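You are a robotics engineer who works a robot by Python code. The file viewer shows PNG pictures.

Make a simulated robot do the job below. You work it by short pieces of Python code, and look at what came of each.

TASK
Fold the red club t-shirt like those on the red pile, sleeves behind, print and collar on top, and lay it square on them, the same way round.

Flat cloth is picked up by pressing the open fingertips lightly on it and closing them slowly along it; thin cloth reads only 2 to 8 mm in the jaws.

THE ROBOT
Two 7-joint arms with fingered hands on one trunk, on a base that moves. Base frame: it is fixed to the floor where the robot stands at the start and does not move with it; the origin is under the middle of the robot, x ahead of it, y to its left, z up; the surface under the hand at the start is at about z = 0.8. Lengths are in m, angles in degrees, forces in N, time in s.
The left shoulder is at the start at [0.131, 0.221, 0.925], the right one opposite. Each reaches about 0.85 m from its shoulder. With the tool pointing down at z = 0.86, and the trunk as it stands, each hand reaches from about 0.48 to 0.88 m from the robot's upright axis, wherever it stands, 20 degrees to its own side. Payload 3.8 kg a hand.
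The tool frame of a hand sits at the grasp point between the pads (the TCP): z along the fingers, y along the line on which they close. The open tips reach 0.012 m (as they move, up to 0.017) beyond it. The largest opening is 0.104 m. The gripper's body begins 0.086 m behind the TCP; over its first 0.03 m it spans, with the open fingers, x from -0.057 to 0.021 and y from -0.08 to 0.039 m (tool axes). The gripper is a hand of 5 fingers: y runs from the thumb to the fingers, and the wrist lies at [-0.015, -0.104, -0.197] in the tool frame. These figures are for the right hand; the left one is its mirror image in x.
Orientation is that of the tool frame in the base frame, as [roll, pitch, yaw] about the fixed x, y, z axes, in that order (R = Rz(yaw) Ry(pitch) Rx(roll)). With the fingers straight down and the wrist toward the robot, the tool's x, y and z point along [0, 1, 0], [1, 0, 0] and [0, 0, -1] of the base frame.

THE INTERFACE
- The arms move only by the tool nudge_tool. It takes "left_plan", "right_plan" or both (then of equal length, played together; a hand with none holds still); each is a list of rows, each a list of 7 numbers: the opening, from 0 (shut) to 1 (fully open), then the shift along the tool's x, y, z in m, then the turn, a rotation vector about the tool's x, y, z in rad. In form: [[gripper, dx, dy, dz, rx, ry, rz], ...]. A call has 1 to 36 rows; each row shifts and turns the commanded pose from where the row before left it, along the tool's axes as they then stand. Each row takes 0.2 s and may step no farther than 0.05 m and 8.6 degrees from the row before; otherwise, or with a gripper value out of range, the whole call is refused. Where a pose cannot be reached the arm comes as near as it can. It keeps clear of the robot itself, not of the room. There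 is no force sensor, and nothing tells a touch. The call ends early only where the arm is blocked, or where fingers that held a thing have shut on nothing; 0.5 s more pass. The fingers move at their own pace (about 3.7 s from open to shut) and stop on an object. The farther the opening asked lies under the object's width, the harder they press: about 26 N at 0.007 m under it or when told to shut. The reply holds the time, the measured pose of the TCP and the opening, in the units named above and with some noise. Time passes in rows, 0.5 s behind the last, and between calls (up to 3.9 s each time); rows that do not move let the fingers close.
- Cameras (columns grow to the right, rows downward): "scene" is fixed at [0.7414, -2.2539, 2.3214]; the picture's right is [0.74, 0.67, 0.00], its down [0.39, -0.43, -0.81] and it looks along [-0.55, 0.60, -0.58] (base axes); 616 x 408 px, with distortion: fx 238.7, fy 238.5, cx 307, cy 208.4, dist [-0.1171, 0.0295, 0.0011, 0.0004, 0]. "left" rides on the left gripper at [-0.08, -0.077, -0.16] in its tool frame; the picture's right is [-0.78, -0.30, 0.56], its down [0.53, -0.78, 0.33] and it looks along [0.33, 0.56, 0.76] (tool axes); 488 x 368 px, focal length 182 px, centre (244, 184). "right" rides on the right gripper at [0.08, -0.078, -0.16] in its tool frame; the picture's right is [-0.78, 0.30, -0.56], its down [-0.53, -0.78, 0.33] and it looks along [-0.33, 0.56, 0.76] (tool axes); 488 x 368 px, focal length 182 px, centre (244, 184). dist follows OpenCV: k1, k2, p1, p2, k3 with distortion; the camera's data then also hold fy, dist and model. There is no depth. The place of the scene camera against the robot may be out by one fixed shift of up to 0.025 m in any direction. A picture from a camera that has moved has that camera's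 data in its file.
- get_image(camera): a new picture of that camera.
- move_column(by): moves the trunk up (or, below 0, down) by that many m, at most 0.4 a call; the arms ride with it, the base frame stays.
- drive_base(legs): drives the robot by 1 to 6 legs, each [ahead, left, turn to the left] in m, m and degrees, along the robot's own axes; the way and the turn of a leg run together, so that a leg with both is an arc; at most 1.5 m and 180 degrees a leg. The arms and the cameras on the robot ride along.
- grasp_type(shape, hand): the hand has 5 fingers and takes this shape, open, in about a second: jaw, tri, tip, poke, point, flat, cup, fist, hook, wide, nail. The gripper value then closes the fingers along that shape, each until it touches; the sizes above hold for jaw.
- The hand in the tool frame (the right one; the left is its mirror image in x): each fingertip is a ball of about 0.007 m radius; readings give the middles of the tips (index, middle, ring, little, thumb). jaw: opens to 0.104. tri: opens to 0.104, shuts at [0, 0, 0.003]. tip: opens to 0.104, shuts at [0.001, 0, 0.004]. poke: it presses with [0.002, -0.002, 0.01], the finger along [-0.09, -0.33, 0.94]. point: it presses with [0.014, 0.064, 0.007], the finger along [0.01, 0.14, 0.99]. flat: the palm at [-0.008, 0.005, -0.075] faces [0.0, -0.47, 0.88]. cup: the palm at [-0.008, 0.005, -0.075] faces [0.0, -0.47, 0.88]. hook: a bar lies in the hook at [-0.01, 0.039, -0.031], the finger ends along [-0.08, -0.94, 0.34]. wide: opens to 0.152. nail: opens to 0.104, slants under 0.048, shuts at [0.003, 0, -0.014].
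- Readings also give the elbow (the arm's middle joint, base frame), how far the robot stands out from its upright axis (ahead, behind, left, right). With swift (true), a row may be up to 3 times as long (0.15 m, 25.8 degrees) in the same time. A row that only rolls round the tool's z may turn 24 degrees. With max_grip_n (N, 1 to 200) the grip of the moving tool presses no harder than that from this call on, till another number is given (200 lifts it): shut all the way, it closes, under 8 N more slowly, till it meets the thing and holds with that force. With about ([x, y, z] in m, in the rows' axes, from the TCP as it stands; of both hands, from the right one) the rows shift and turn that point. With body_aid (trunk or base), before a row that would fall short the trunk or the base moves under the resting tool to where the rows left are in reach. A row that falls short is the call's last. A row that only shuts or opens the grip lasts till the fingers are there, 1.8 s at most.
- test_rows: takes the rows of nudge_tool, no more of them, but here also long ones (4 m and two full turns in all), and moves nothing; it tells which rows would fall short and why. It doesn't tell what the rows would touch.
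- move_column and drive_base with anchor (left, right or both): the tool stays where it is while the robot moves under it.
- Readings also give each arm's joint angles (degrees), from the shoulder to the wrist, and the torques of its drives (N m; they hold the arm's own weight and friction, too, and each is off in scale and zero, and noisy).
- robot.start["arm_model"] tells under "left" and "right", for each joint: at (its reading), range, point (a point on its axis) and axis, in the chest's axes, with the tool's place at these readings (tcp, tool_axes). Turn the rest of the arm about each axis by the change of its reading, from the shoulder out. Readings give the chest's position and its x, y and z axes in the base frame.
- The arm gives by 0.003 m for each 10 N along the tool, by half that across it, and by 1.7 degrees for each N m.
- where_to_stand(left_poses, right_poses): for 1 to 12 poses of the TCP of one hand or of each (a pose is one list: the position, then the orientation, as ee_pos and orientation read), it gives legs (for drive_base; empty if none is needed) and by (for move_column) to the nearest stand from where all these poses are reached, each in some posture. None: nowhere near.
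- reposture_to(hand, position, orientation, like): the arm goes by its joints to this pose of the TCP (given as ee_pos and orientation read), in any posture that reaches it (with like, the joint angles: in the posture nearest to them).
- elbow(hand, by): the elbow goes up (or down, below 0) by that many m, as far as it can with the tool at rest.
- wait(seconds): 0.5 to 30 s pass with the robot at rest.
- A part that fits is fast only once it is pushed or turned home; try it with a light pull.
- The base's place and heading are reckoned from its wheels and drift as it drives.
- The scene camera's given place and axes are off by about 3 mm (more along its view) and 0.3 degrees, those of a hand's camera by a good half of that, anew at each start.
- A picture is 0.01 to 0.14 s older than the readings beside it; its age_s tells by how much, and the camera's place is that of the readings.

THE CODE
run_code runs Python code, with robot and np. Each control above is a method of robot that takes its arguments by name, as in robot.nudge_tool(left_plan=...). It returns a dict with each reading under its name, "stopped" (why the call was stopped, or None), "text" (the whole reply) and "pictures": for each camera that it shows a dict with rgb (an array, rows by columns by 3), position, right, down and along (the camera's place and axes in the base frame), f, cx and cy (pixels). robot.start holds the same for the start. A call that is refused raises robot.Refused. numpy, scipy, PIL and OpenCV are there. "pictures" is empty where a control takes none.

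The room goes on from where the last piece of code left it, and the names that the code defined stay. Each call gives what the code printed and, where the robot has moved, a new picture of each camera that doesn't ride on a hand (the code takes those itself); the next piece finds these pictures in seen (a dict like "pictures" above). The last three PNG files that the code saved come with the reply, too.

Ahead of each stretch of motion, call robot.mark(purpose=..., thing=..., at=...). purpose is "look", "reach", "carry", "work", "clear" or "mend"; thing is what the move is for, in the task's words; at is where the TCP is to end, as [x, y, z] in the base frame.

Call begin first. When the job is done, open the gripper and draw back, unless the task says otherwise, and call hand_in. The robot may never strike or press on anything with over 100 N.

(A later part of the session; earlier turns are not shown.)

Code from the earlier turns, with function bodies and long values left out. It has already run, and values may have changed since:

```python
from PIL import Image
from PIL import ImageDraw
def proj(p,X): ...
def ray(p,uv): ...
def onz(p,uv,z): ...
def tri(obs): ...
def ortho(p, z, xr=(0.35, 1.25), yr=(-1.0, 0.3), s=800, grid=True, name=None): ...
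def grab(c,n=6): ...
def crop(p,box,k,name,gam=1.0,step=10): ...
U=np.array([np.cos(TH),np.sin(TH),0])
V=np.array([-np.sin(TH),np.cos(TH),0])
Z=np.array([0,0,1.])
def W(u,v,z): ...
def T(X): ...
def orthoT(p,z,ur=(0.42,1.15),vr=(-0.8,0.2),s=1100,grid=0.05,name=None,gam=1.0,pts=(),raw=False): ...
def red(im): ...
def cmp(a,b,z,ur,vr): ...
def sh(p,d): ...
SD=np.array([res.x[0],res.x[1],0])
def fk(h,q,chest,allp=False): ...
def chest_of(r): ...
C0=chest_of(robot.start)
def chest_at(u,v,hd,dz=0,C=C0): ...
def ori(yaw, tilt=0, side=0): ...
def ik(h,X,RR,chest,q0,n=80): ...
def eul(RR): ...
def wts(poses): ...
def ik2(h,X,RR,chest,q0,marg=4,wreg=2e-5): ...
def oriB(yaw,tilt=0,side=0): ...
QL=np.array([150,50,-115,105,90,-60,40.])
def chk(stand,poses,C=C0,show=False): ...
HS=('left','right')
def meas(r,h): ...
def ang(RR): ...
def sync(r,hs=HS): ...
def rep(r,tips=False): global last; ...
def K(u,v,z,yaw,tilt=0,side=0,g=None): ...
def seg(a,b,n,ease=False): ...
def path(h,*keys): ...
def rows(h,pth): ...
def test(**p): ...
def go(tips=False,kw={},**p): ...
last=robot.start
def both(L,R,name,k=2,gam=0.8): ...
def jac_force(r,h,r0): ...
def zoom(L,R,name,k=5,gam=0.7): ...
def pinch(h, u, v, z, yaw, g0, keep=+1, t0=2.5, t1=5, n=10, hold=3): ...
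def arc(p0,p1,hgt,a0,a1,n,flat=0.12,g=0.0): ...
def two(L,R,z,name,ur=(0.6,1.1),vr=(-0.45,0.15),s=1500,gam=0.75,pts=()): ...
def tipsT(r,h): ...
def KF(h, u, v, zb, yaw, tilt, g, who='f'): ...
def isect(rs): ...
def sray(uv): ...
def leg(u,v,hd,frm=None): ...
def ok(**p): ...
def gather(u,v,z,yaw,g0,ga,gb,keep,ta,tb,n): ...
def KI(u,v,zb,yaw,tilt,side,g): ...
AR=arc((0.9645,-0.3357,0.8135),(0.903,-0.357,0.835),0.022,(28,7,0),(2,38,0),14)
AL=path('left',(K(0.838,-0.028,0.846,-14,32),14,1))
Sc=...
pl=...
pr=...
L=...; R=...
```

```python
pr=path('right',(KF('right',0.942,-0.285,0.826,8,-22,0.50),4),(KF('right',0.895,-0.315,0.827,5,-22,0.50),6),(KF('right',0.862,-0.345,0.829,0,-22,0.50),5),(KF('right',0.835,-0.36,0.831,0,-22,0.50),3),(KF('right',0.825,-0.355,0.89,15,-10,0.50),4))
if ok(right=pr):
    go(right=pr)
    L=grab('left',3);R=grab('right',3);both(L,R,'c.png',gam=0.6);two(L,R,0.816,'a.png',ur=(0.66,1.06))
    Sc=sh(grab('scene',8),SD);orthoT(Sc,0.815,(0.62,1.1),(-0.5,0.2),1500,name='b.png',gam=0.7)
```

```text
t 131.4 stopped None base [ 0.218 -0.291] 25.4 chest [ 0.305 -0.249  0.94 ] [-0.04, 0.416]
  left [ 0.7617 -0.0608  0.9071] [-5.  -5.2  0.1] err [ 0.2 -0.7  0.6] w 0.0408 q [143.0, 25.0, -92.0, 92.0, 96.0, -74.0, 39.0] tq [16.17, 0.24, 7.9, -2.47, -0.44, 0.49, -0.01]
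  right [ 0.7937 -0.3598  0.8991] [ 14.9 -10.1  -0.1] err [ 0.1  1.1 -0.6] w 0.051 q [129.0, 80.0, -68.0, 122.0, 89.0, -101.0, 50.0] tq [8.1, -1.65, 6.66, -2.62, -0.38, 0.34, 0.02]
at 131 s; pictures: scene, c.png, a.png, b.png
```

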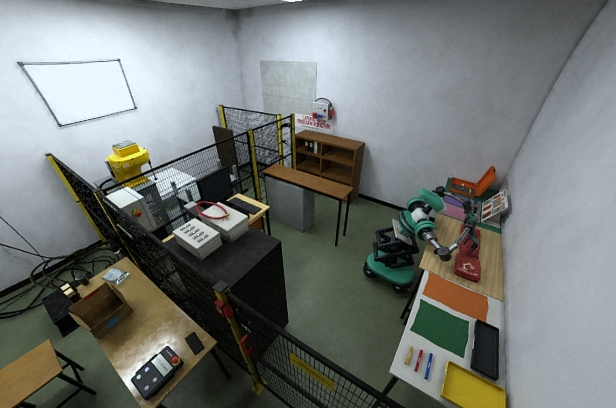

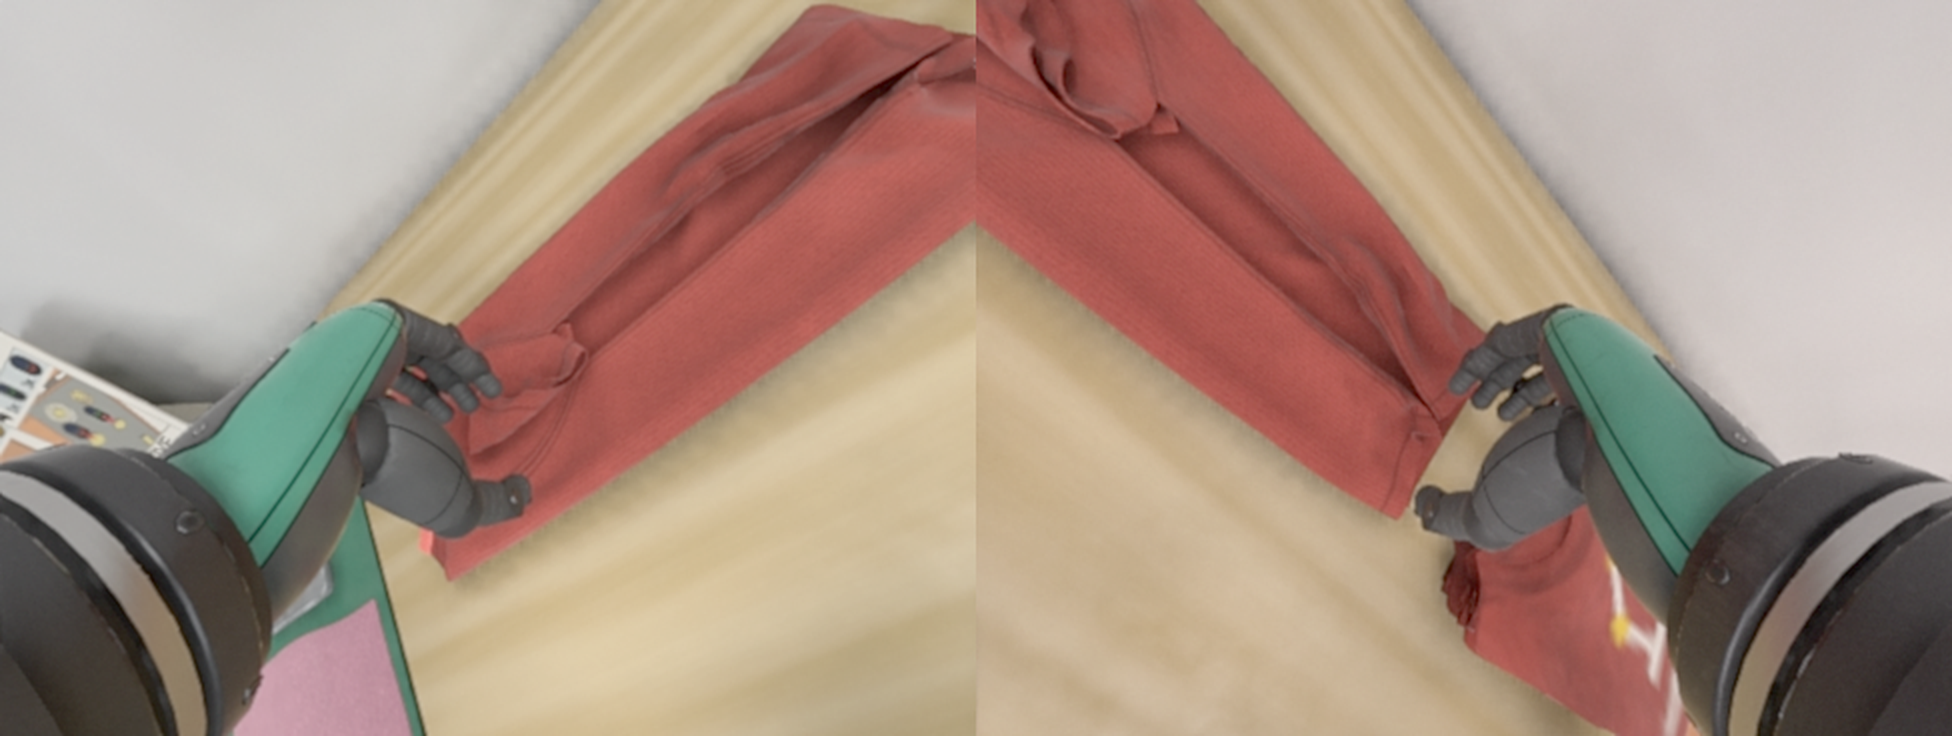

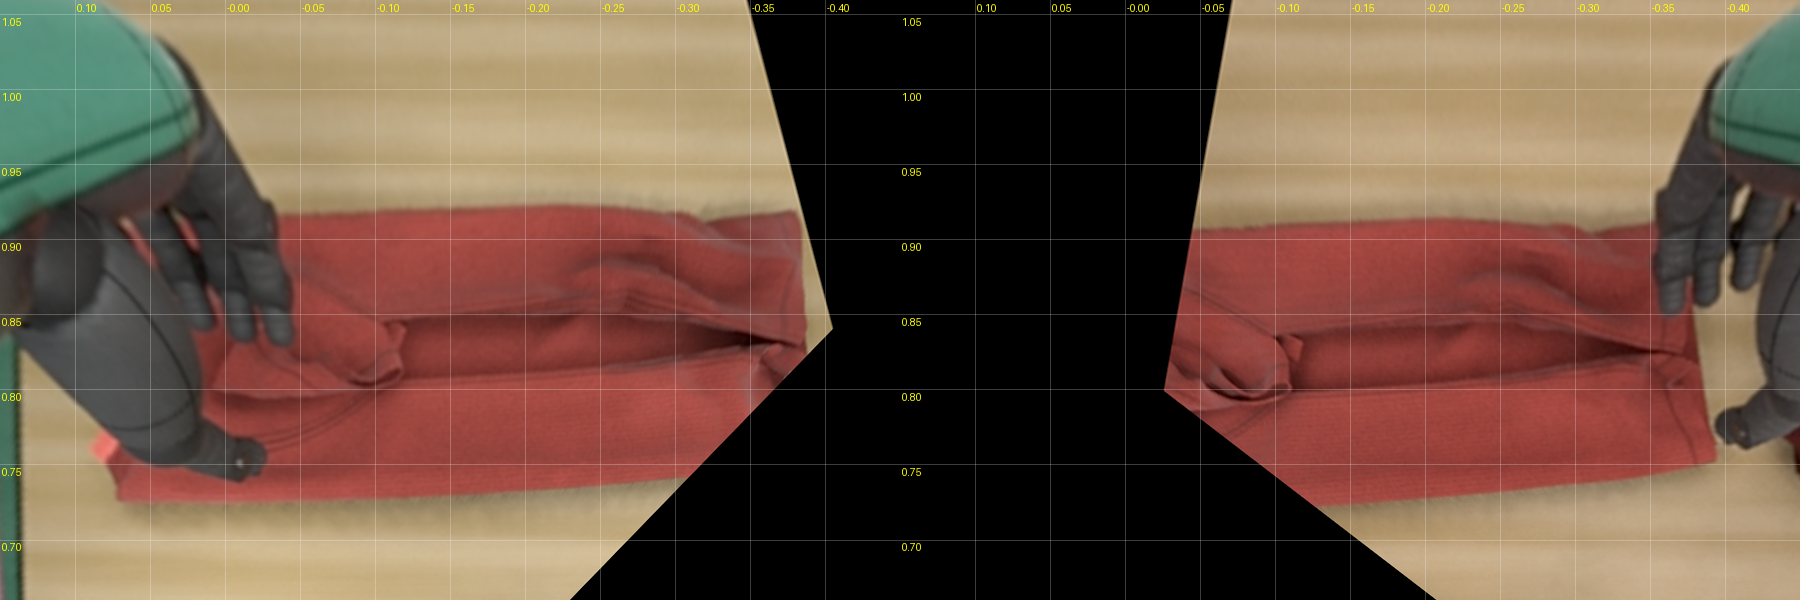

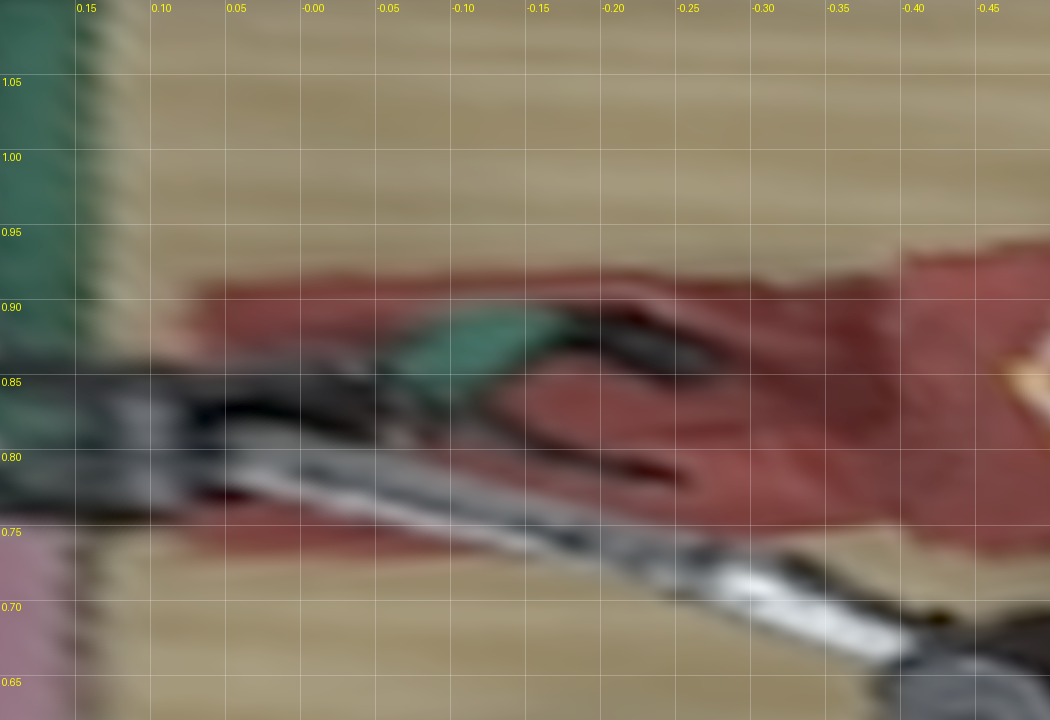

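```python
def segd(a0,a1,b0,b1):
    t=np.linspace(0,1,7)[:,None];A=a0+(a1-a0)*t;B=b0+(b1-b0)*t
    return np.linalg.norm(A[:,None]-B[None],axis=-1).min()
def caps(h,q,ch):
    X,RR,p,_=fk(h,q,ch,True);m=1 if h=='right' else -1
    f=lambda x,y,z:X+RR@np.array([m*x,y,z])
    return [(p[3],p[5],0.04),(p[5],p[6],0.045),(f(-0.015,-0.07,-0.15),f(-0.015,-0.0,-0.085),0.042),(f(0.08,-0.078,-0.16),f(0.03,-0.085,-0.16),0.022),(f(0.008,0.03,-0.06),f(0.006,0.01,0),0.014),(f(0.0,-0.05,-0.06),f(0,-0.01,0),0.016)]
def pair(stand,pl,pr,qs=None,C=C0):
    ch=chest_at(*stand,C=C);qs=qs or (QL2,QL2)
    ql,el=ik2('left',W(*pl[:3]),ori(*pl[3:]),ch,qs[0]);qr,er=ik2('right',W(*pr[:3]),ori(*pr[3:]),ch,qs[1])
    d=min(segd(a[0],a[1],b[0],b[1])-a[2]-b[2] for a in caps('left',ql,ch) for b in caps('right',qr,ch))
    return el,er,d,ql,qr
QL2=np.array([135,40,-90,90,90,-70,20.])
def scan(stands,pairs):
    for st in stands:
        print(st,' | '.join('%3.0f %3.0f %3.0f'%tuple(1000*np.array(pair(st,*p)[:3])) for p in pairs))
P1=[((0.768,-0.372,0.817,55,2,0),(0.897,-0.355,0.817,105,2,0)),
    ((0.78,-0.355,0.817,55,5,0),(0.892,-0.335,0.817,105,5,0)),
    ((0.775,-0.15,1.0,45,0,0),(0.887,-0.15,1.0,95,0,0)),
    ((0.765,0.035,0.85,30,0,0),(0.877,0.035,0.85,75,0,0)),
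    ((0.75,-0.135,0.82,60,2,0),(0.895,-0.135,0.82,115,2,0))]
scan([(u0,v0,hd) for hd in(15,25,35) for u0 in(0.2,0.23) for v0 in(-0.25,-0.3,-0.35,-0.4)],P1)
```

```text
(0.2, -0.25, 15)  71   0  52 |  67   0  47 |   0   0  -4 |   0   0  19 |   0   0   9
(0.2, -0.3, 15)  36   0  24 |  32   0  20 |   0   9 -11 |   0  15   5 |   0   6  -5
(0.2, -0.35, 15)   2   0  -5 |   0   0  -6 |   0  24 -19 |   0  41 -17 |   0  22  11
(0.2, -0.4, 15)   0   0   2 |   0   0   2 |   0  41 -19 |   0  70 -16 |   0  40   0
(0.23, -0.25, 15)  64   0  50 |  60   0  37 |   0   0   2 |   0   0  19 |   0   0  36
(0.23, -0.3, 15)  29   0  26 |  24   0  15 |   0   0   2 |   0   0  19 |   0   0  34
(0.23, -0.35, 15)   0   0  10 |   0   0  10 |   0   6  -4 |   0  26  -5 |   0   2  11
(0.23, -0.4, 15)   0   0  19 |   0   0  11 |   0  24 -19 |   0  56 -22 |   0  21  15
(0.2, -0.25, 25) 121   0 116 | 117   0 103 |   0   0   2 |   0   0  19 |   0   0  34
(0.2, -0.3, 25)  87   0  81 |  83   0  68 |   0   0   2 |   0   0  19 |   0   0  36
(0.2, -0.35, 25)  54   0  50 |  50   0  38 |   0   0   2 |   0   7  14 |   0   0  29
(0.2, -0.4, 25)  21   0  28 |  18   0  17 |   0  12 -10 |   0  34 -12 |   0   9  14
(0.23, -0.25, 25) 113   0 104 | 109   0  91 |   0   0   2 |   0   0  19 |   0   0  36
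(0.23, -0.3, 25)  78   0  69 |  74   0  56 |   0   0   2 |   0   0  19 |   0   0  36
(0.23, -0.35, 25)  44   0  40 |  40   0  27 |   0   0   2 |   0   0  19 |   0   0  36
(0.23, -0.4, 25)  10   0  21 |   6   0  12 |   0   0   2 |   0  18   2 |   0   0  36
(0.2, -0.25, 35) 169   0 155 | 166   0 140 |  33   0  27 |   0   0  19 |  18   0  52
(0.2, -0.3, 35) 136   0 135 | 132   0 120 |  11   0  10 |   0   0  19 |   0   0  36
(0.2, -0.35, 35) 103   0 104 | 100   0  92 |   0   0   2 |   0   0  19 |   0   0  36
(0.2, -0.4, 35)  71   0  73 |  68   0  61 |   0   0   2 |   0   1  18 |   0   0  36
(0.23, -0.25, 35) 159   0 145 | 156   0 130 |  16   0  12 |   0   0  19 |   5   0  40
(0.23, -0.3, 35) 125   0 124 | 122   0 110 |   0   0   2 |   0   0  19 |   0   0  36
(0.23, -0.35, 35)  92   0  89 |  89   0  77 |   0   0   2 |   0   0  19 |   0   0  36
(0.23, -0.4, 35)  59   0  58 |  56   0  46 |   0   0   2 |   0   0  19 |   0   0  36
at 131 s; pictures: none, as the robot has not moved
```

```python
print(QL,QL2,C0,SD)
S=grab('scene',8);L=grab('left');R=grab('right')
both(L,R,'a.png')
orthoT(sh(S,SD),0.815,(0.45,1.15),(-0.8,0.2),1100,name='b.png',gam=0.8)
Image.fromarray(S['rgb']).resize((1232,816),Image.LANCZOS).save('c.png')
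rep(last)
```

```text
[ 150.   50. -115.  105.   90.  -60.   40.] [135.  40. -90.  90.  90. -70.  20.] (array([ 9.560e-02, -1.000e-04,  9.416e-01]), array([[ 0.9017,  0.    ,  0.4324],
       [ 0.    ,  1.    ,  0.    ],
       [-0.4324,  0.    ,  0.9017]])) [0.01482243 0.01297719 0.        ]
t 131.4 stopped None base [ 0.218 -0.291] 25.4 chest [ 0.305 -0.249  0.94 ] [-0.04, 0.416]
  left [ 0.7617 -0.0608  0.9071] [-5.  -5.2  0.1] err [ 0.2 -0.7  0.6] w 0.0408 q [143.0, 25.0, -92.0, 92.0, 96.0, -74.0, 39.0] tq [16.17, 0.24, 7.9, -2.47, -0.44, 0.49, -0.01]
  right [ 0.7937 -0.3598  0.8991] [ 14.9 -10.1  -0.1] err [ 0.1  1.1 -0.6] w 0.051 q [129.0, 80.0, -68.0, 122.0, 89.0, -101.0, 50.0] tq [8.1, -1.65, 6.66, -2.62, -0.38, 0.34, 0.02]
at 131 s; pictures: a.png, b.png, c.png
```

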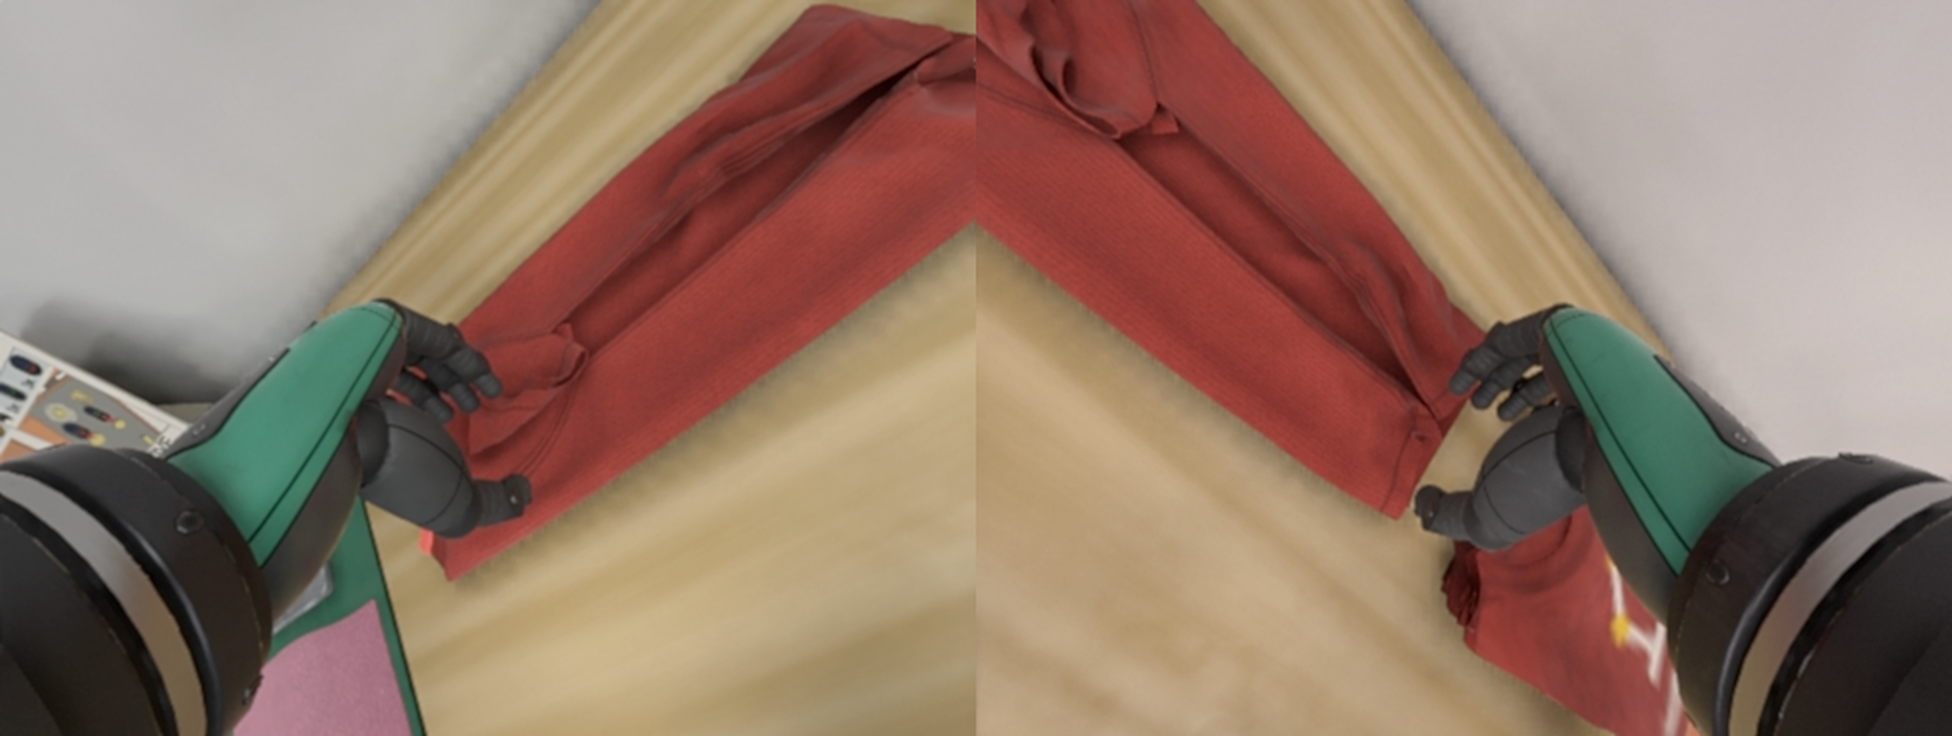

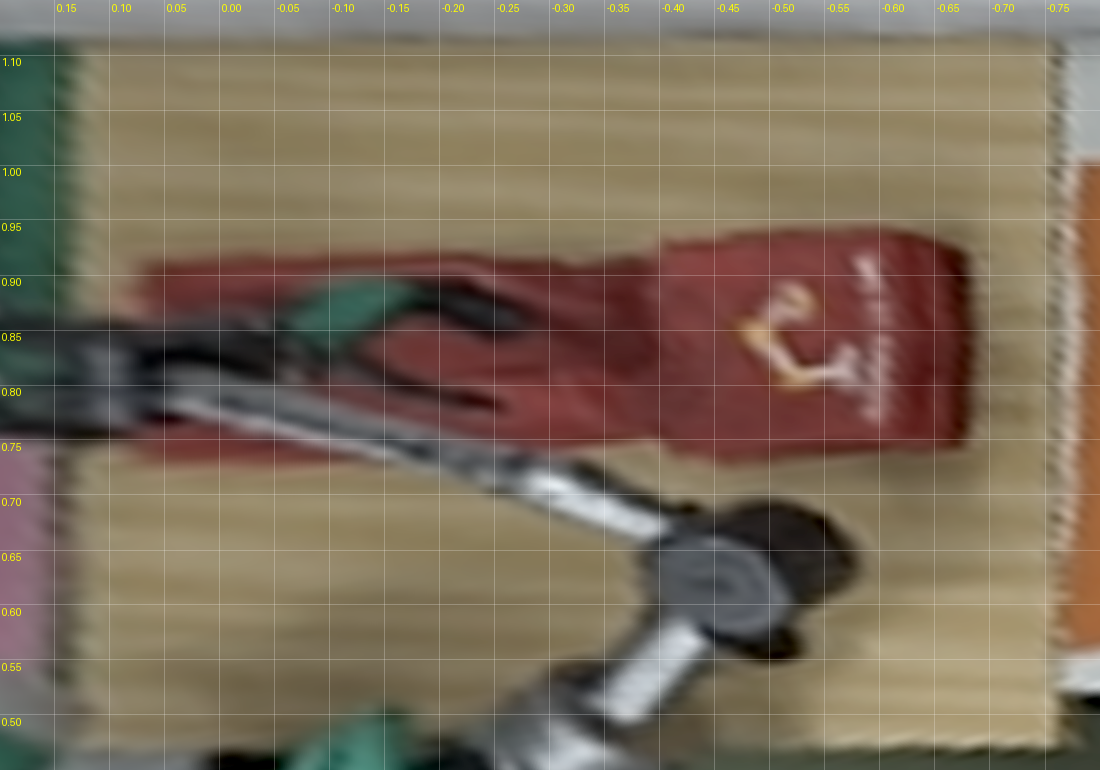

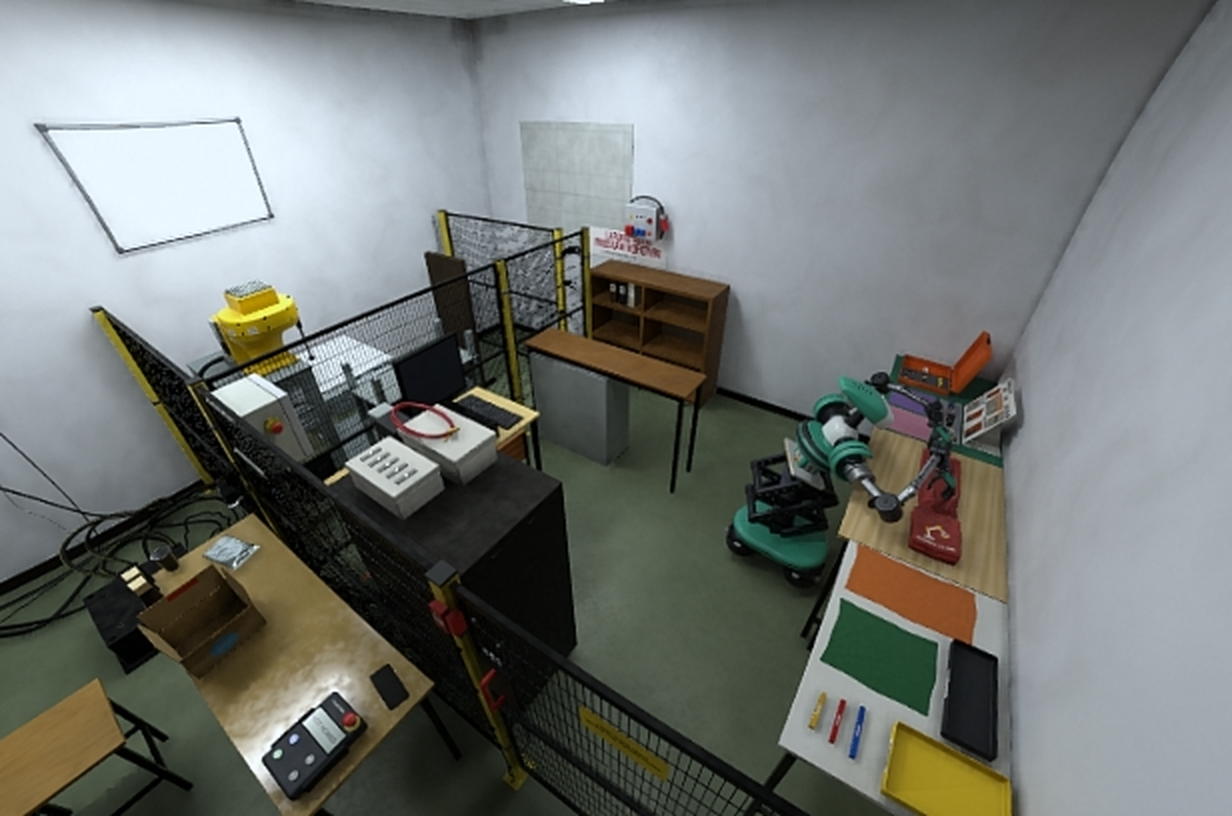

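```python
two(L,R,0.815,'a.png',ur=(0.65,1.0),vr=(-0.52,0.12),s=1400)
crop(R,(130,120,330,330),5,'b.png',gam=0.7)
prs=[((0.785,-0.375,0.82,50,2),(0.885,-0.36,0.82,105,2)),
     ((0.785,-0.375,0.82,60,2,0),(0.885,-0.36,0.82,100,2,0)),
     ((0.775,-0.16,1.03,45,2),(0.875,-0.15,1.03,95,2)),
     ((0.775,0.035,0.85,30,2),(0.875,0.045,0.85,75,2)),
     ((0.775,0.035,0.85,20,2),(0.875,0.045,0.85,65,2)),
     ((0.75,-0.135,0.82,60,2),(0.895,-0.135,0.82,115,2))]
scan([(0.218,-0.291,25.4),(0.23,-0.33,20),(0.23,-0.35,15),(0.23,-0.38,20),(0.23,-0.38,15),(0.23,-0.35,10),(0.23,-0.30,10)],prs)
```

```text
(0.218, -0.291, 25.4)  90   0  68 | 104   0  61 |   0   0   2 |   0   0   8 |   0   0  -2 |   0   0  36
(0.23, -0.33, 20)  33   0  12 |  46   0  -4 |   0   0   2 |   0   0   8 |   0   0  -2 |   0   0  36
(0.23, -0.35, 15)   0   0   3 |   7   0 -17 |   0   6  -8 |   0  26  -7 |   0  20  -4 |   0   2  11
(0.23, -0.38, 20)   0   0   3 |  12   0 -19 |   0   2  -4 |   0  24  -5 |   0  18  -4 |   0   0  30
(0.23, -0.38, 15)   0   0   3 |   0   0 -12 |   0  16 -12 |   0  44 -20 |   0  39  -8 |   0  13  19
(0.23, -0.35, 10)   0   0   0 |   0   0 -12 |   0  21 -15 |   0  48 -22 |   0  42 -11 |   0  18  15
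(0.23, -0.3, 10)   2   0  -5 |  16   0 -22 |   0   5 -14 |   0  18   1 |   0  11  -5 |   0   1   2
at 131 s; pictures: a.png, b.png
```

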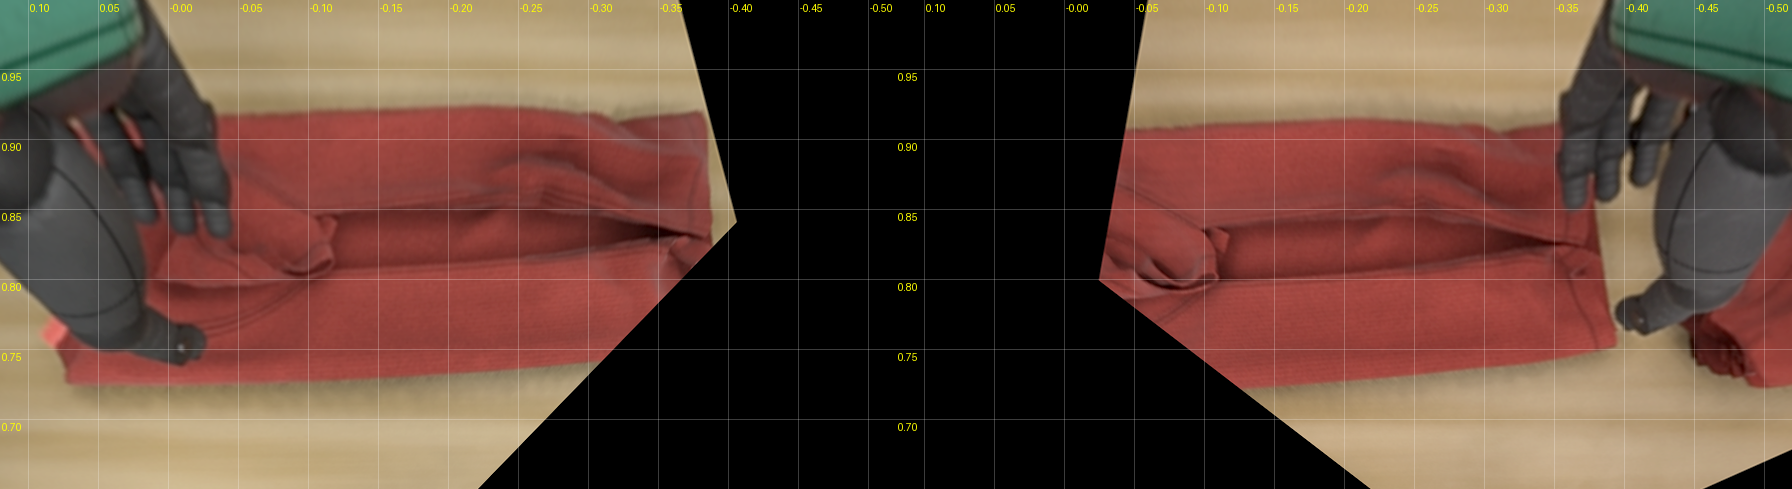

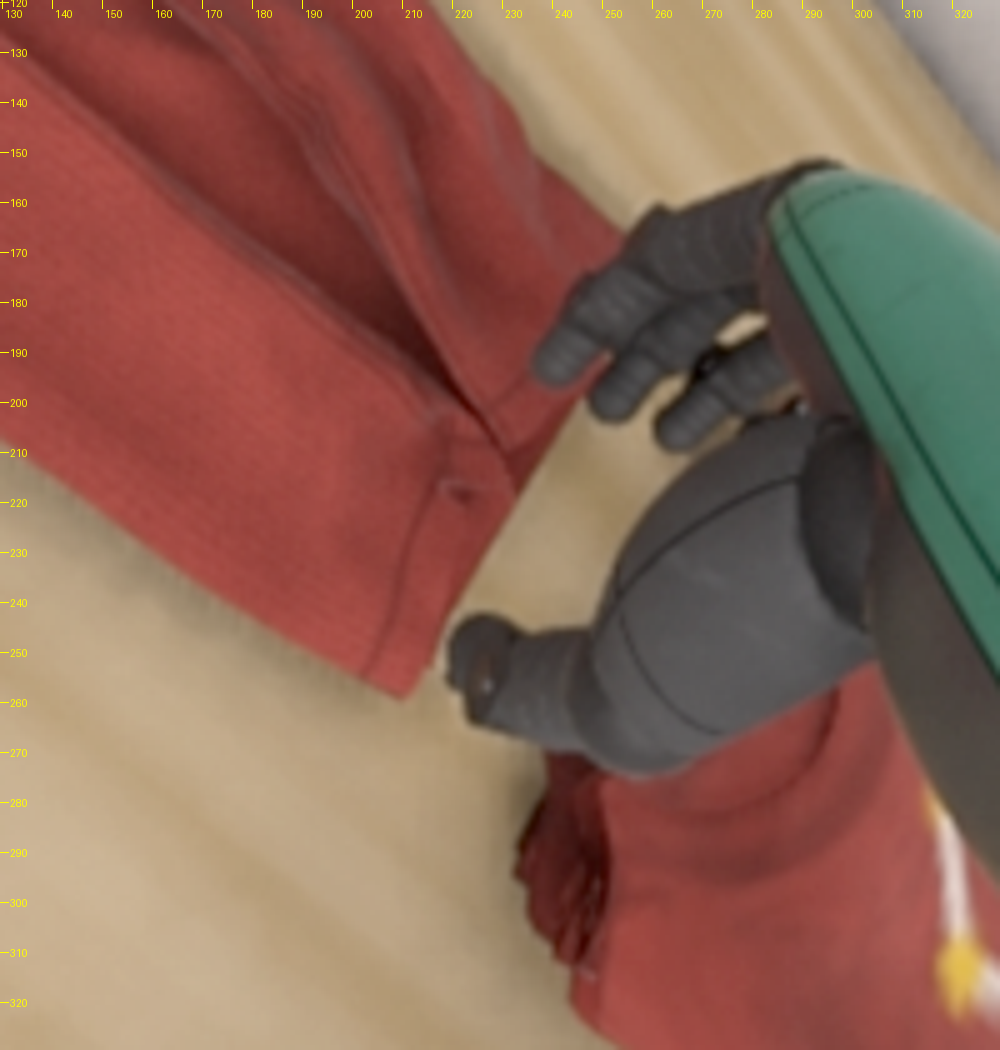

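```python
def tcp_from_thumb(u,v,yaw,g): 
    d=0.008+g*0.052; return u+d*np.cos(np.radians(yaw)),v+d*np.sin(np.radians(yaw))
def fin_from_thumb(u,v,yaw,g):
    d=0.008+g*0.104; return u+d*np.cos(np.radians(yaw)),v+d*np.sin(np.radians(yaw))
for yl,yr in [(45,105),(50,105),(55,108)]:
    g=0.52
    l0=tcp_from_thumb(0.752,-0.405,yl,g); l1=fin_from_thumb(0.752,-0.405,yl,g)
    r0=tcp_from_thumb(0.906,-0.391,yr,g); r1=fin_from_thumb(0.906,-0.391,yr,g)
    print(yl,yr,np.round([l0,l1,r0,r1],3).tolist())
    prs=[((*l0,0.82,yl,5),(*r0,0.82,yr,5)),((*l1,0.82,yl,7),(*r1,0.82,yr,7)),
         ((0.785,-0.16,1.0,yl,5),(0.893,-0.16,0.98,yr,5)),
         ((0.78,0.03,0.85,yl,5),(0.893,0.005,0.85,yr-5,5)),
         ((0.77,0.08,0.85,yl,20),(0.9,0.08,0.85,yr-10,20)),
         ((0.75,-0.135,0.82,60,8),(0.895,-0.135,0.82,115,8))]
    scan([(0.23,-0.33,16),(0.23,-0.35,20),(0.23,-0.35,16),(0.23,-0.38,24),(0.23,-0.38,20),(0.23,-0.32,12)],prs)
```

```text
45 105 [[0.777, -0.38], [0.796, -0.361], [0.897, -0.357], [0.89, -0.331]]
(0.23, -0.33, 16)  10   0  20 |   3   0   6 |   0   0  23 |   0  25  -2 |   0  35  19 |   0   0  41
(0.23, -0.35, 20)  16   0  34 |  10   0  21 |   0   0  23 |   0  21   0 |   0  31  22 |   0   0  51
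(0.23, -0.35, 16)   0   0  13 |   0   0   6 |   0   4  19 |   0  34  -3 |   0  45  12 |   0   0  33
(0.23, -0.38, 24)  15   0  42 |  10   0  24 |   0   0  23 |   0  22   0 |   0  33  22 |   0   0  51
(0.23, -0.38, 20)   0   0  23 |   0   0  16 |   0   2  21 |   0  35  -2 |   0  47  12 |   0   0  43
(0.23, -0.32, 12)   0   0   2 |   0   0  -4 |   0   8  16 |   0  33  -4 |   0  44  13 |   0   0  18
50 105 [[0.775, -0.378], [0.792, -0.357], [0.897, -0.357], [0.89, -0.331]]
(0.23, -0.33, 16)  16   0  23 |   8   0  11 |   0   0  13 |   0  25 -10 |   0  35   6 |   0   0  41
(0.23, -0.35, 20)  22   0  35 |  14   0  16 |   0   0  13 |   0  21  -9 |   0  31  10 |   0   0  51
(0.23, -0.35, 16)   1   0  11 |   0   0   7 |   0   4   9 |   0  34  -9 |   0  45  -0 |   0   0  33
(0.23, -0.38, 24)  21   0  36 |  14   0  17 |   0   0  13 |   0  22  -8 |   0  33   9 |   0   0  51
(0.23, -0.38, 20)   1   0  21 |   0   0  15 |   0   2  11 |   0  35  -8 |   0  47  -0 |   0   0  43
(0.23, -0.32, 12)   2   0   2 |   0   0  -4 |   0   8   7 |   0  33 -10 |   0  44   0 |   0   0  18
55 108 [[0.772, -0.376], [0.788, -0.354], [0.895, -0.358], [0.887, -0.332]]
(0.23, -0.33, 16)  21   0  26 |  12   0   9 |   0   3   6 |   0  29 -10 |   0  41  -4 |   0   0  41
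(0.23, -0.35, 20)  27   0  34 |  19   0  12 |   0   0   8 |   0  25 -10 |   0  37  -1 |   0   0  51
(0.23, -0.35, 16)   7   0  15 |   0   0   6 |   0   9   2 |   0  38  -5 |   0  50  -8 |   0   0  33
(0.23, -0.38, 24)  27   0  35 |  19   0  13 |   0   0   8 |   0  26  -9 |   0  39  -1 |   0   0  51
(0.23, -0.38, 20)   6   0  24 |   0   0   9 |   0   7   3 |   0  39  -4 |   0  52  -7 |   0   0  43
(0.23, -0.32, 12)   8   0   5 |   0   0  -4 |   0  12  -0 |   0  38  -7 |   0  50  -8 |   0   0  18
at 131 s; pictures: none, as the robot has not moved
```

```python
Sx=sh(S,SD)
I=crop(Sx,(350,230,450,330),10,'a.png',gam=0.55)
d=ImageDraw.Draw(I)
def mk(X,c):
    uv=proj(Sx,X); x=(uv[0]-350+.5)*10;y=(uv[1]-230+.5)*10; d.ellipse([x-4,y-4,x+4,y+4],outline=c,width=2)
def bpt(st,x,y,z):
    a=np.radians(st[2]); return W(st[0]+x*np.cos(a)-y*np.sin(a),st[1]+x*np.sin(a)+y*np.cos(a),z)
for st,c in [((0.218,-0.291,25.4),(0,255,255)),((0.23,-0.36,17),(255,0,255))]:
    for th in np.arange(0,360,30):
        mk(bpt(st,0.15+0.1*np.cos(np.radians(th)),-0.29,0.1+0.1*np.sin(np.radians(th))),c)
for u in (0.51,0.6,0.7): mk(W(u,-0.72,0.02),(255,255,0))
I.save('a.png')
print({k:v for k,v in last.items() if 'stands' in k or 'out' in k})
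```

```text
{"right joints allow a turn about the tool's z of": [50.0, -120.0], 'stands out': [0.66, 0.37, 0.38, 0.57]}
at 131 s; pictures: a.png
```

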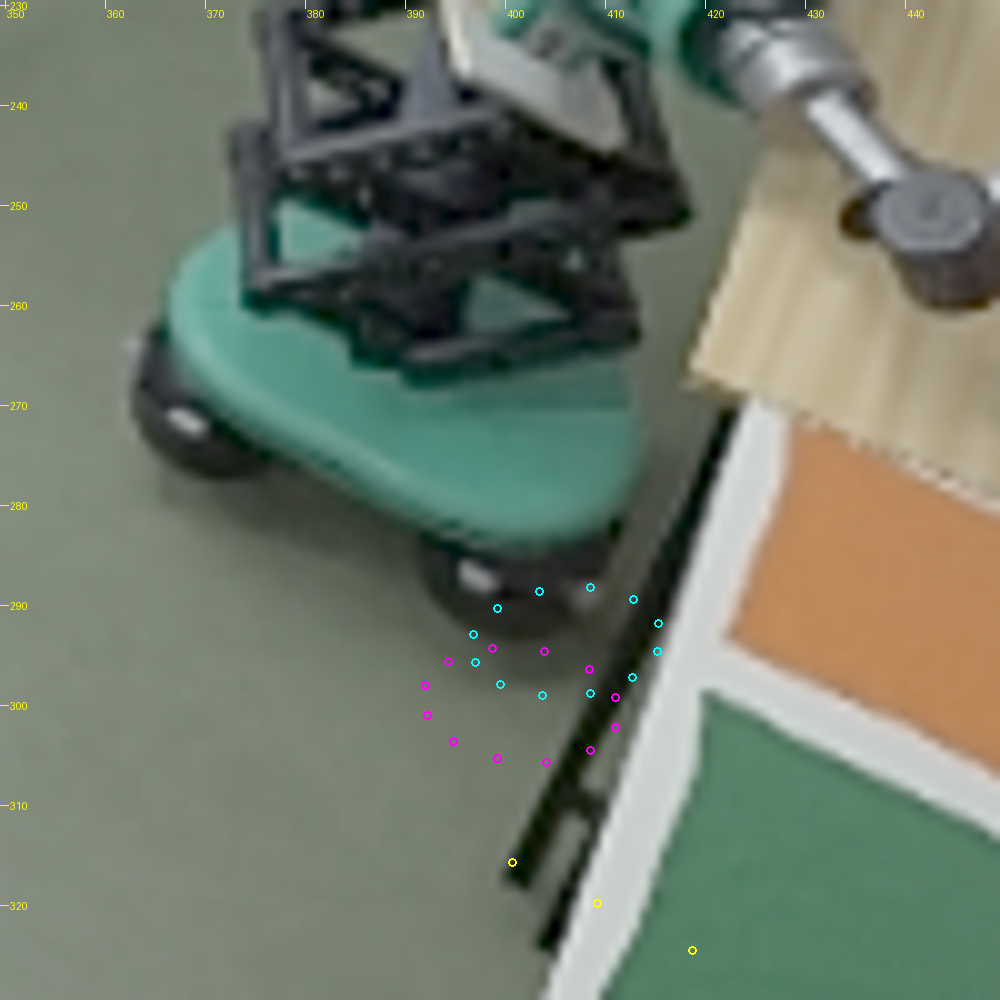

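```python
robot.mark(purpose='reach',thing='hem of the red club t-shirt',at=W(0.775,-0.378,0.82).tolist())
lg=leg(0.23,-0.36,17); print(lg)
r=robot.drive_base(legs=[lg],anchor='right'); sync(r); rep(r); print(r['text'][:300])
L=grab('left');R=grab('right')
two(L,R,0.815,'a.png',ur=(0.65,1.0),vr=(-0.52,0.12),s=1400)
both(L,R,'b.png')
```

```text
[-0.013512212125984918, -0.06910537315877383, -8.350000000000001]
t 133.6 stopped None base [ 0.226 -0.362] 17.2 chest [ 0.322 -0.332  0.941] [-0.041, 0.415]
  left [ 0.8028 -0.2132  0.9065] [-13.5  -5.2   0.1] err [0. 0. 0.] w 0.0408 q [143.0, 25.0, -92.0, 92.0, 96.0, -74.0, 39.0] tq [16.28, 0.83, 8.34, -2.51, -0.39, 0.47, -0.01]
  right [ 0.7936 -0.3621  0.8983] [ 14.7 -10.1  -0.1] err [0. 0. 0.] w 0.051 q [131.0, 54.0, -75.0, 114.0, 86.0, -99.0, 61.0] tq [12.68, -0.37, 7.54, -2.16, -0.48, 0.35, 0.05]
t: 133.6
left_ee_pos: [0.8257, -0.09, 0.9065]
left_orientation: [-174.8, -0.1, 85.1]
left_gripper_width: 0.0408
left_shape: jaw
left_fingertips: [[-0.0066, 0.0282, 0.004], [0.0103, 0.0287, 0.0038], [0.0262, 0.0287, 0.0002], [0.0429, 0.0304, -0.0115], [0.0003, -0.03, 0.0029]]
left_joint angles: [143.
at 134 s; pictures: scene, a.png, b.png
```

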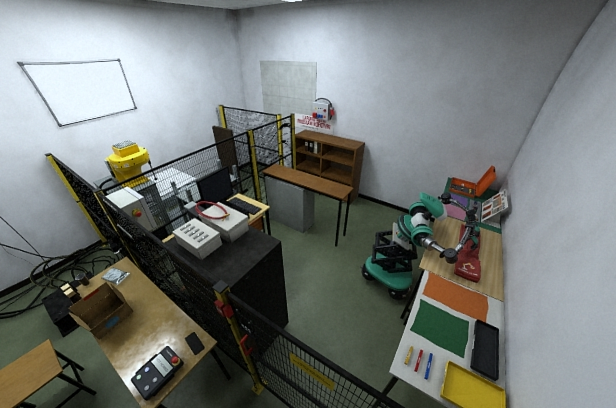

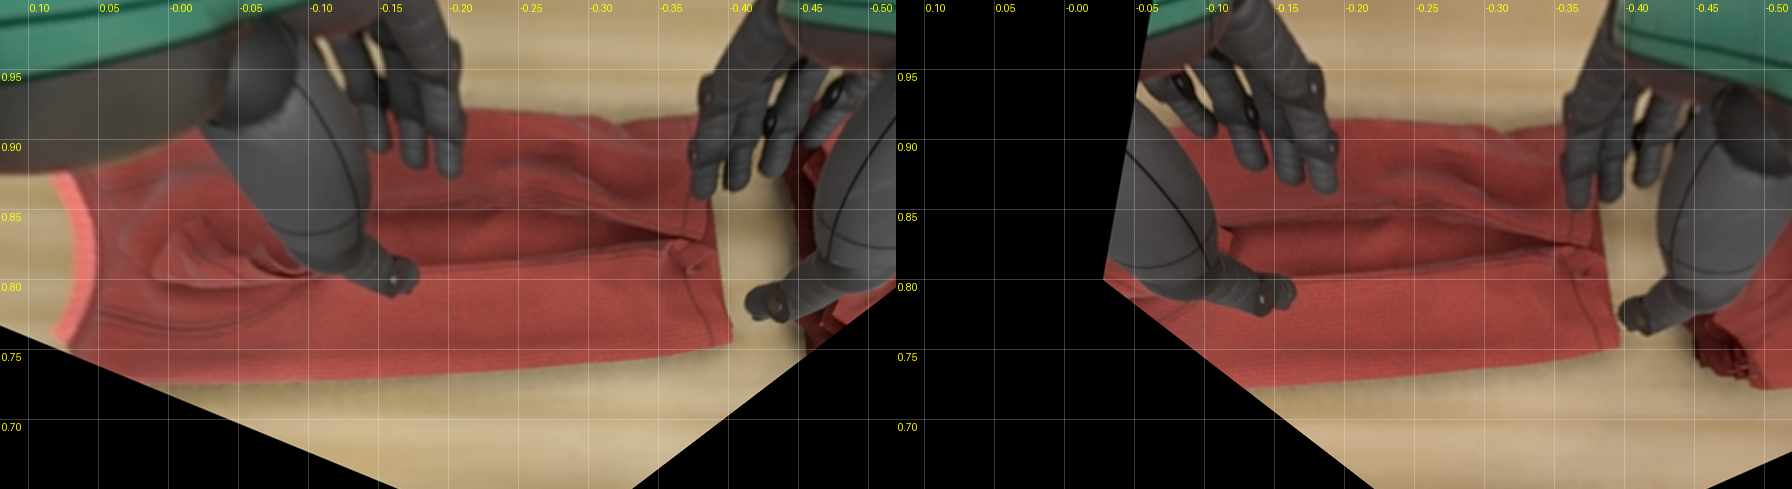

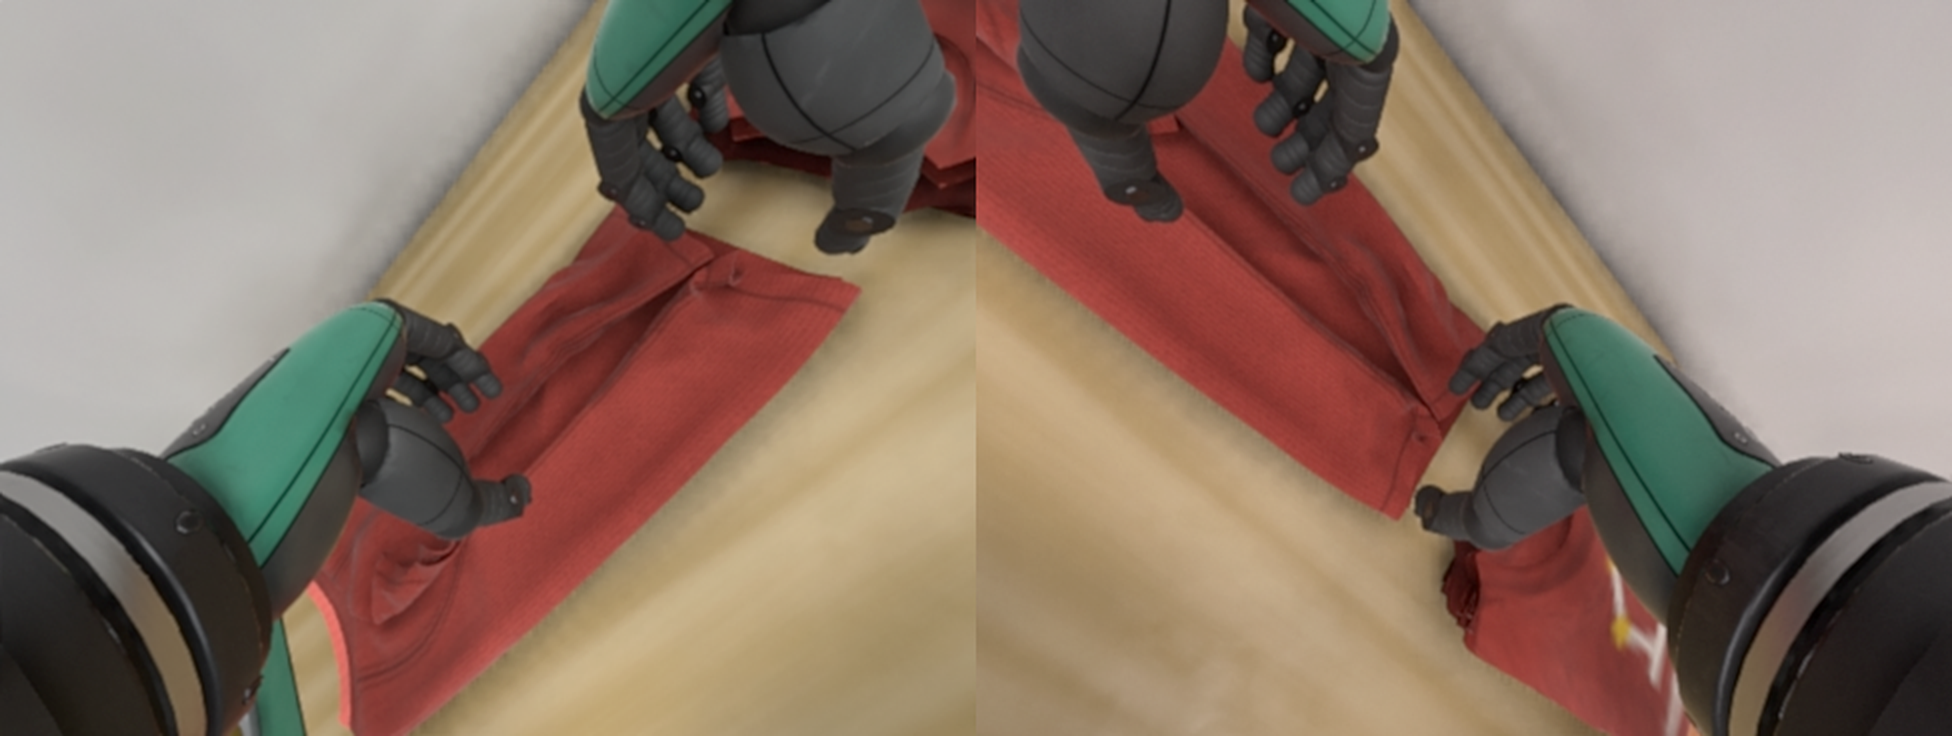

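```python
X,e=tri([(L,(430,144.5)),(R,(210.5,259.5))]); print(T(X),e)
X,e=tri([(L,(357,128)),(R,(232,210))]); print(T(X),e)
for z in (0.806,0.81,0.815): print(z,T(onz(L,(430,144.5),z)),T(onz(R,(210.5,259.5),z)))
g=0.55; yl,yr=48,105
l0=tcp_from_thumb(0.754,-0.409,yl,g); r0=tcp_from_thumb(0.904,-0.393,yr,g); print(l0,r0)
pr=path('right',(K(0.87,-0.36,0.89,70,0,g=g),8),(K(*r0,0.845,yr,5,g=g),6))
pl=path('left',(K(0.775,-0.29,0.895,20,0,g=g),8),(K(*l0,0.845,yl,5,g=g),6))
test(left=pl,right=pr)
l1=fin_from_thumb(0.754,-0.409,yl,g); r1=fin_from_thumb(0.904,-0.393,yr,g)
test(left=pl+[K(*l0,0.818,yl,5,g=g),K(*l1,0.818,yl,7,g=0),K(0.785,-0.26,0.97,yl,5,g=0)],right=pr+[K(*r0,0.818,yr,5,g=g),K(*r1,0.818,yr,7,g=0),K(0.89,-0.25,0.95,yr,5,g=0)])
```

```text
[ 0.74677833 -0.37167201  0.87900292] [array([1. , 0.3]), array([ 0.3, -0.6])]
[ 0.8038226  -0.35746163  0.87254026] [array([0.6, 0.3]), array([ 0.3, -0.5])]
0.806 [ 0.7565314  -0.40699505  0.806     ] [ 0.75375345 -0.40048699  0.806     ]
0.81 [ 0.75603143 -0.40505217  0.81      ] [ 0.75333685 -0.39891564  0.81      ]
0.815 [ 0.75540646 -0.40262358  0.815     ] [ 0.75281611 -0.39695146  0.815     ]
(np.float64(0.7784901801927342), np.float64(-0.38180089938752737)) (np.float64(0.8945272229492478), np.float64(-0.35764711475782013))
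left 14 max step 0.017 4.7
right 14 max step 0.01 7.0
every row is in reach
left fingertips at the last pose, as now bent (base frame): [[0.848, -0.24, 0.844], [0.834, -0.23, 0.844], [0.82, -0.222, 0.848], [0.808, -0.212, 0.86], [0.811, -0.285, 0.84]]
right fingertips at the last pose, as now bent (base frame): [[0.919, -0.191, 0.844], [0.935, -0.184, 0.844], [0.951, -0.177, 0.848], [0.964, -0.171, 0.86], [0.951, -0.249, 0.839]]
left 17 max step 0.183 4.7
right 17 max step 0.154 7.0
every row is in reach
left fingertips at the last pose, as now bent (base frame): [[0.836, -0.119, 0.969], [0.822, -0.109, 0.969], [0.808, -0.1, 0.973], [0.796, -0.091, 0.985], [0.799, -0.164, 0.965]]
right fingertips at the last pose, as now bent (base frame): [[0.898, -0.085, 0.949], [0.914, -0.078, 0.949], [0.93, -0.072, 0.953], [0.943, -0.065, 0.965], [0.93, -0.143, 0.944]]
at 134 s; pictures: scene
```

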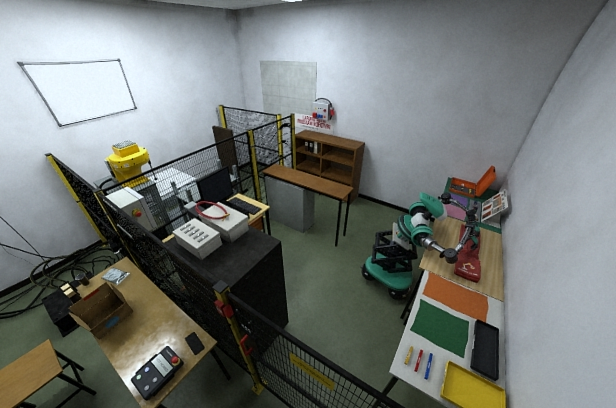

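```python
g=0.55; yl,yr=48,105
l0=tcp_from_thumb(0.754,-0.413,yl,g); r0=tcp_from_thumb(0.904,-0.397,yr,g)
pr=path('right',(K(0.87,-0.36,0.89,70,0,g=g),8),(K(*r0,0.84,yr,5,g=g),6))
pl=path('left',(K(0.775,-0.29,0.895,20,0,g=g),8),(K(*l0,0.84,yl,5,g=g),6))
robot.mark(purpose='reach',thing='hem corners of the red club t-shirt',at=W(*l0,0.82).tolist())
if ok(left=pl,right=pr):
    r=go(left=pl,right=pr,kw=dict(max_grip_n=7))
L=grab('left');R=grab('right')
pts=[tipsT(last,h)[i] for h in HS for i in (0,1,2,4)]
two(L,R,0.81,'a.png',ur=(0.68,0.98),vr=(-0.5,-0.22),s=3000,pts=pts)
both(L,R,'b.png')
```

```text
t 137.0 stopped None base [ 0.226 -0.362] 17.2 chest [ 0.321 -0.332  0.942] [-0.041, 0.415]
  left [ 0.7774 -0.386   0.8403] [47.7  5.2  0. ] err [-1.1 -0.2  0.3] w 0.0573 q [142.0, -20.0, -95.0, 71.0, 81.0, -106.0, 116.0] tq [12.96, 5.43, 6.29, -2.28, -0.83, -0.4, -0.05]
  right [ 0.8944 -0.3612  0.8404] [105.3   5.3   0. ] err [-0.1  0.4  0.4] w 0.0558 q [111.0, 47.0, -65.0, 73.0, 118.0, -89.0, -58.0] tq [17.0, 1.39, 7.23, 0.62, 0.62, 0.6, 0.12]
at 137 s; pictures: scene, a.png, b.png
```

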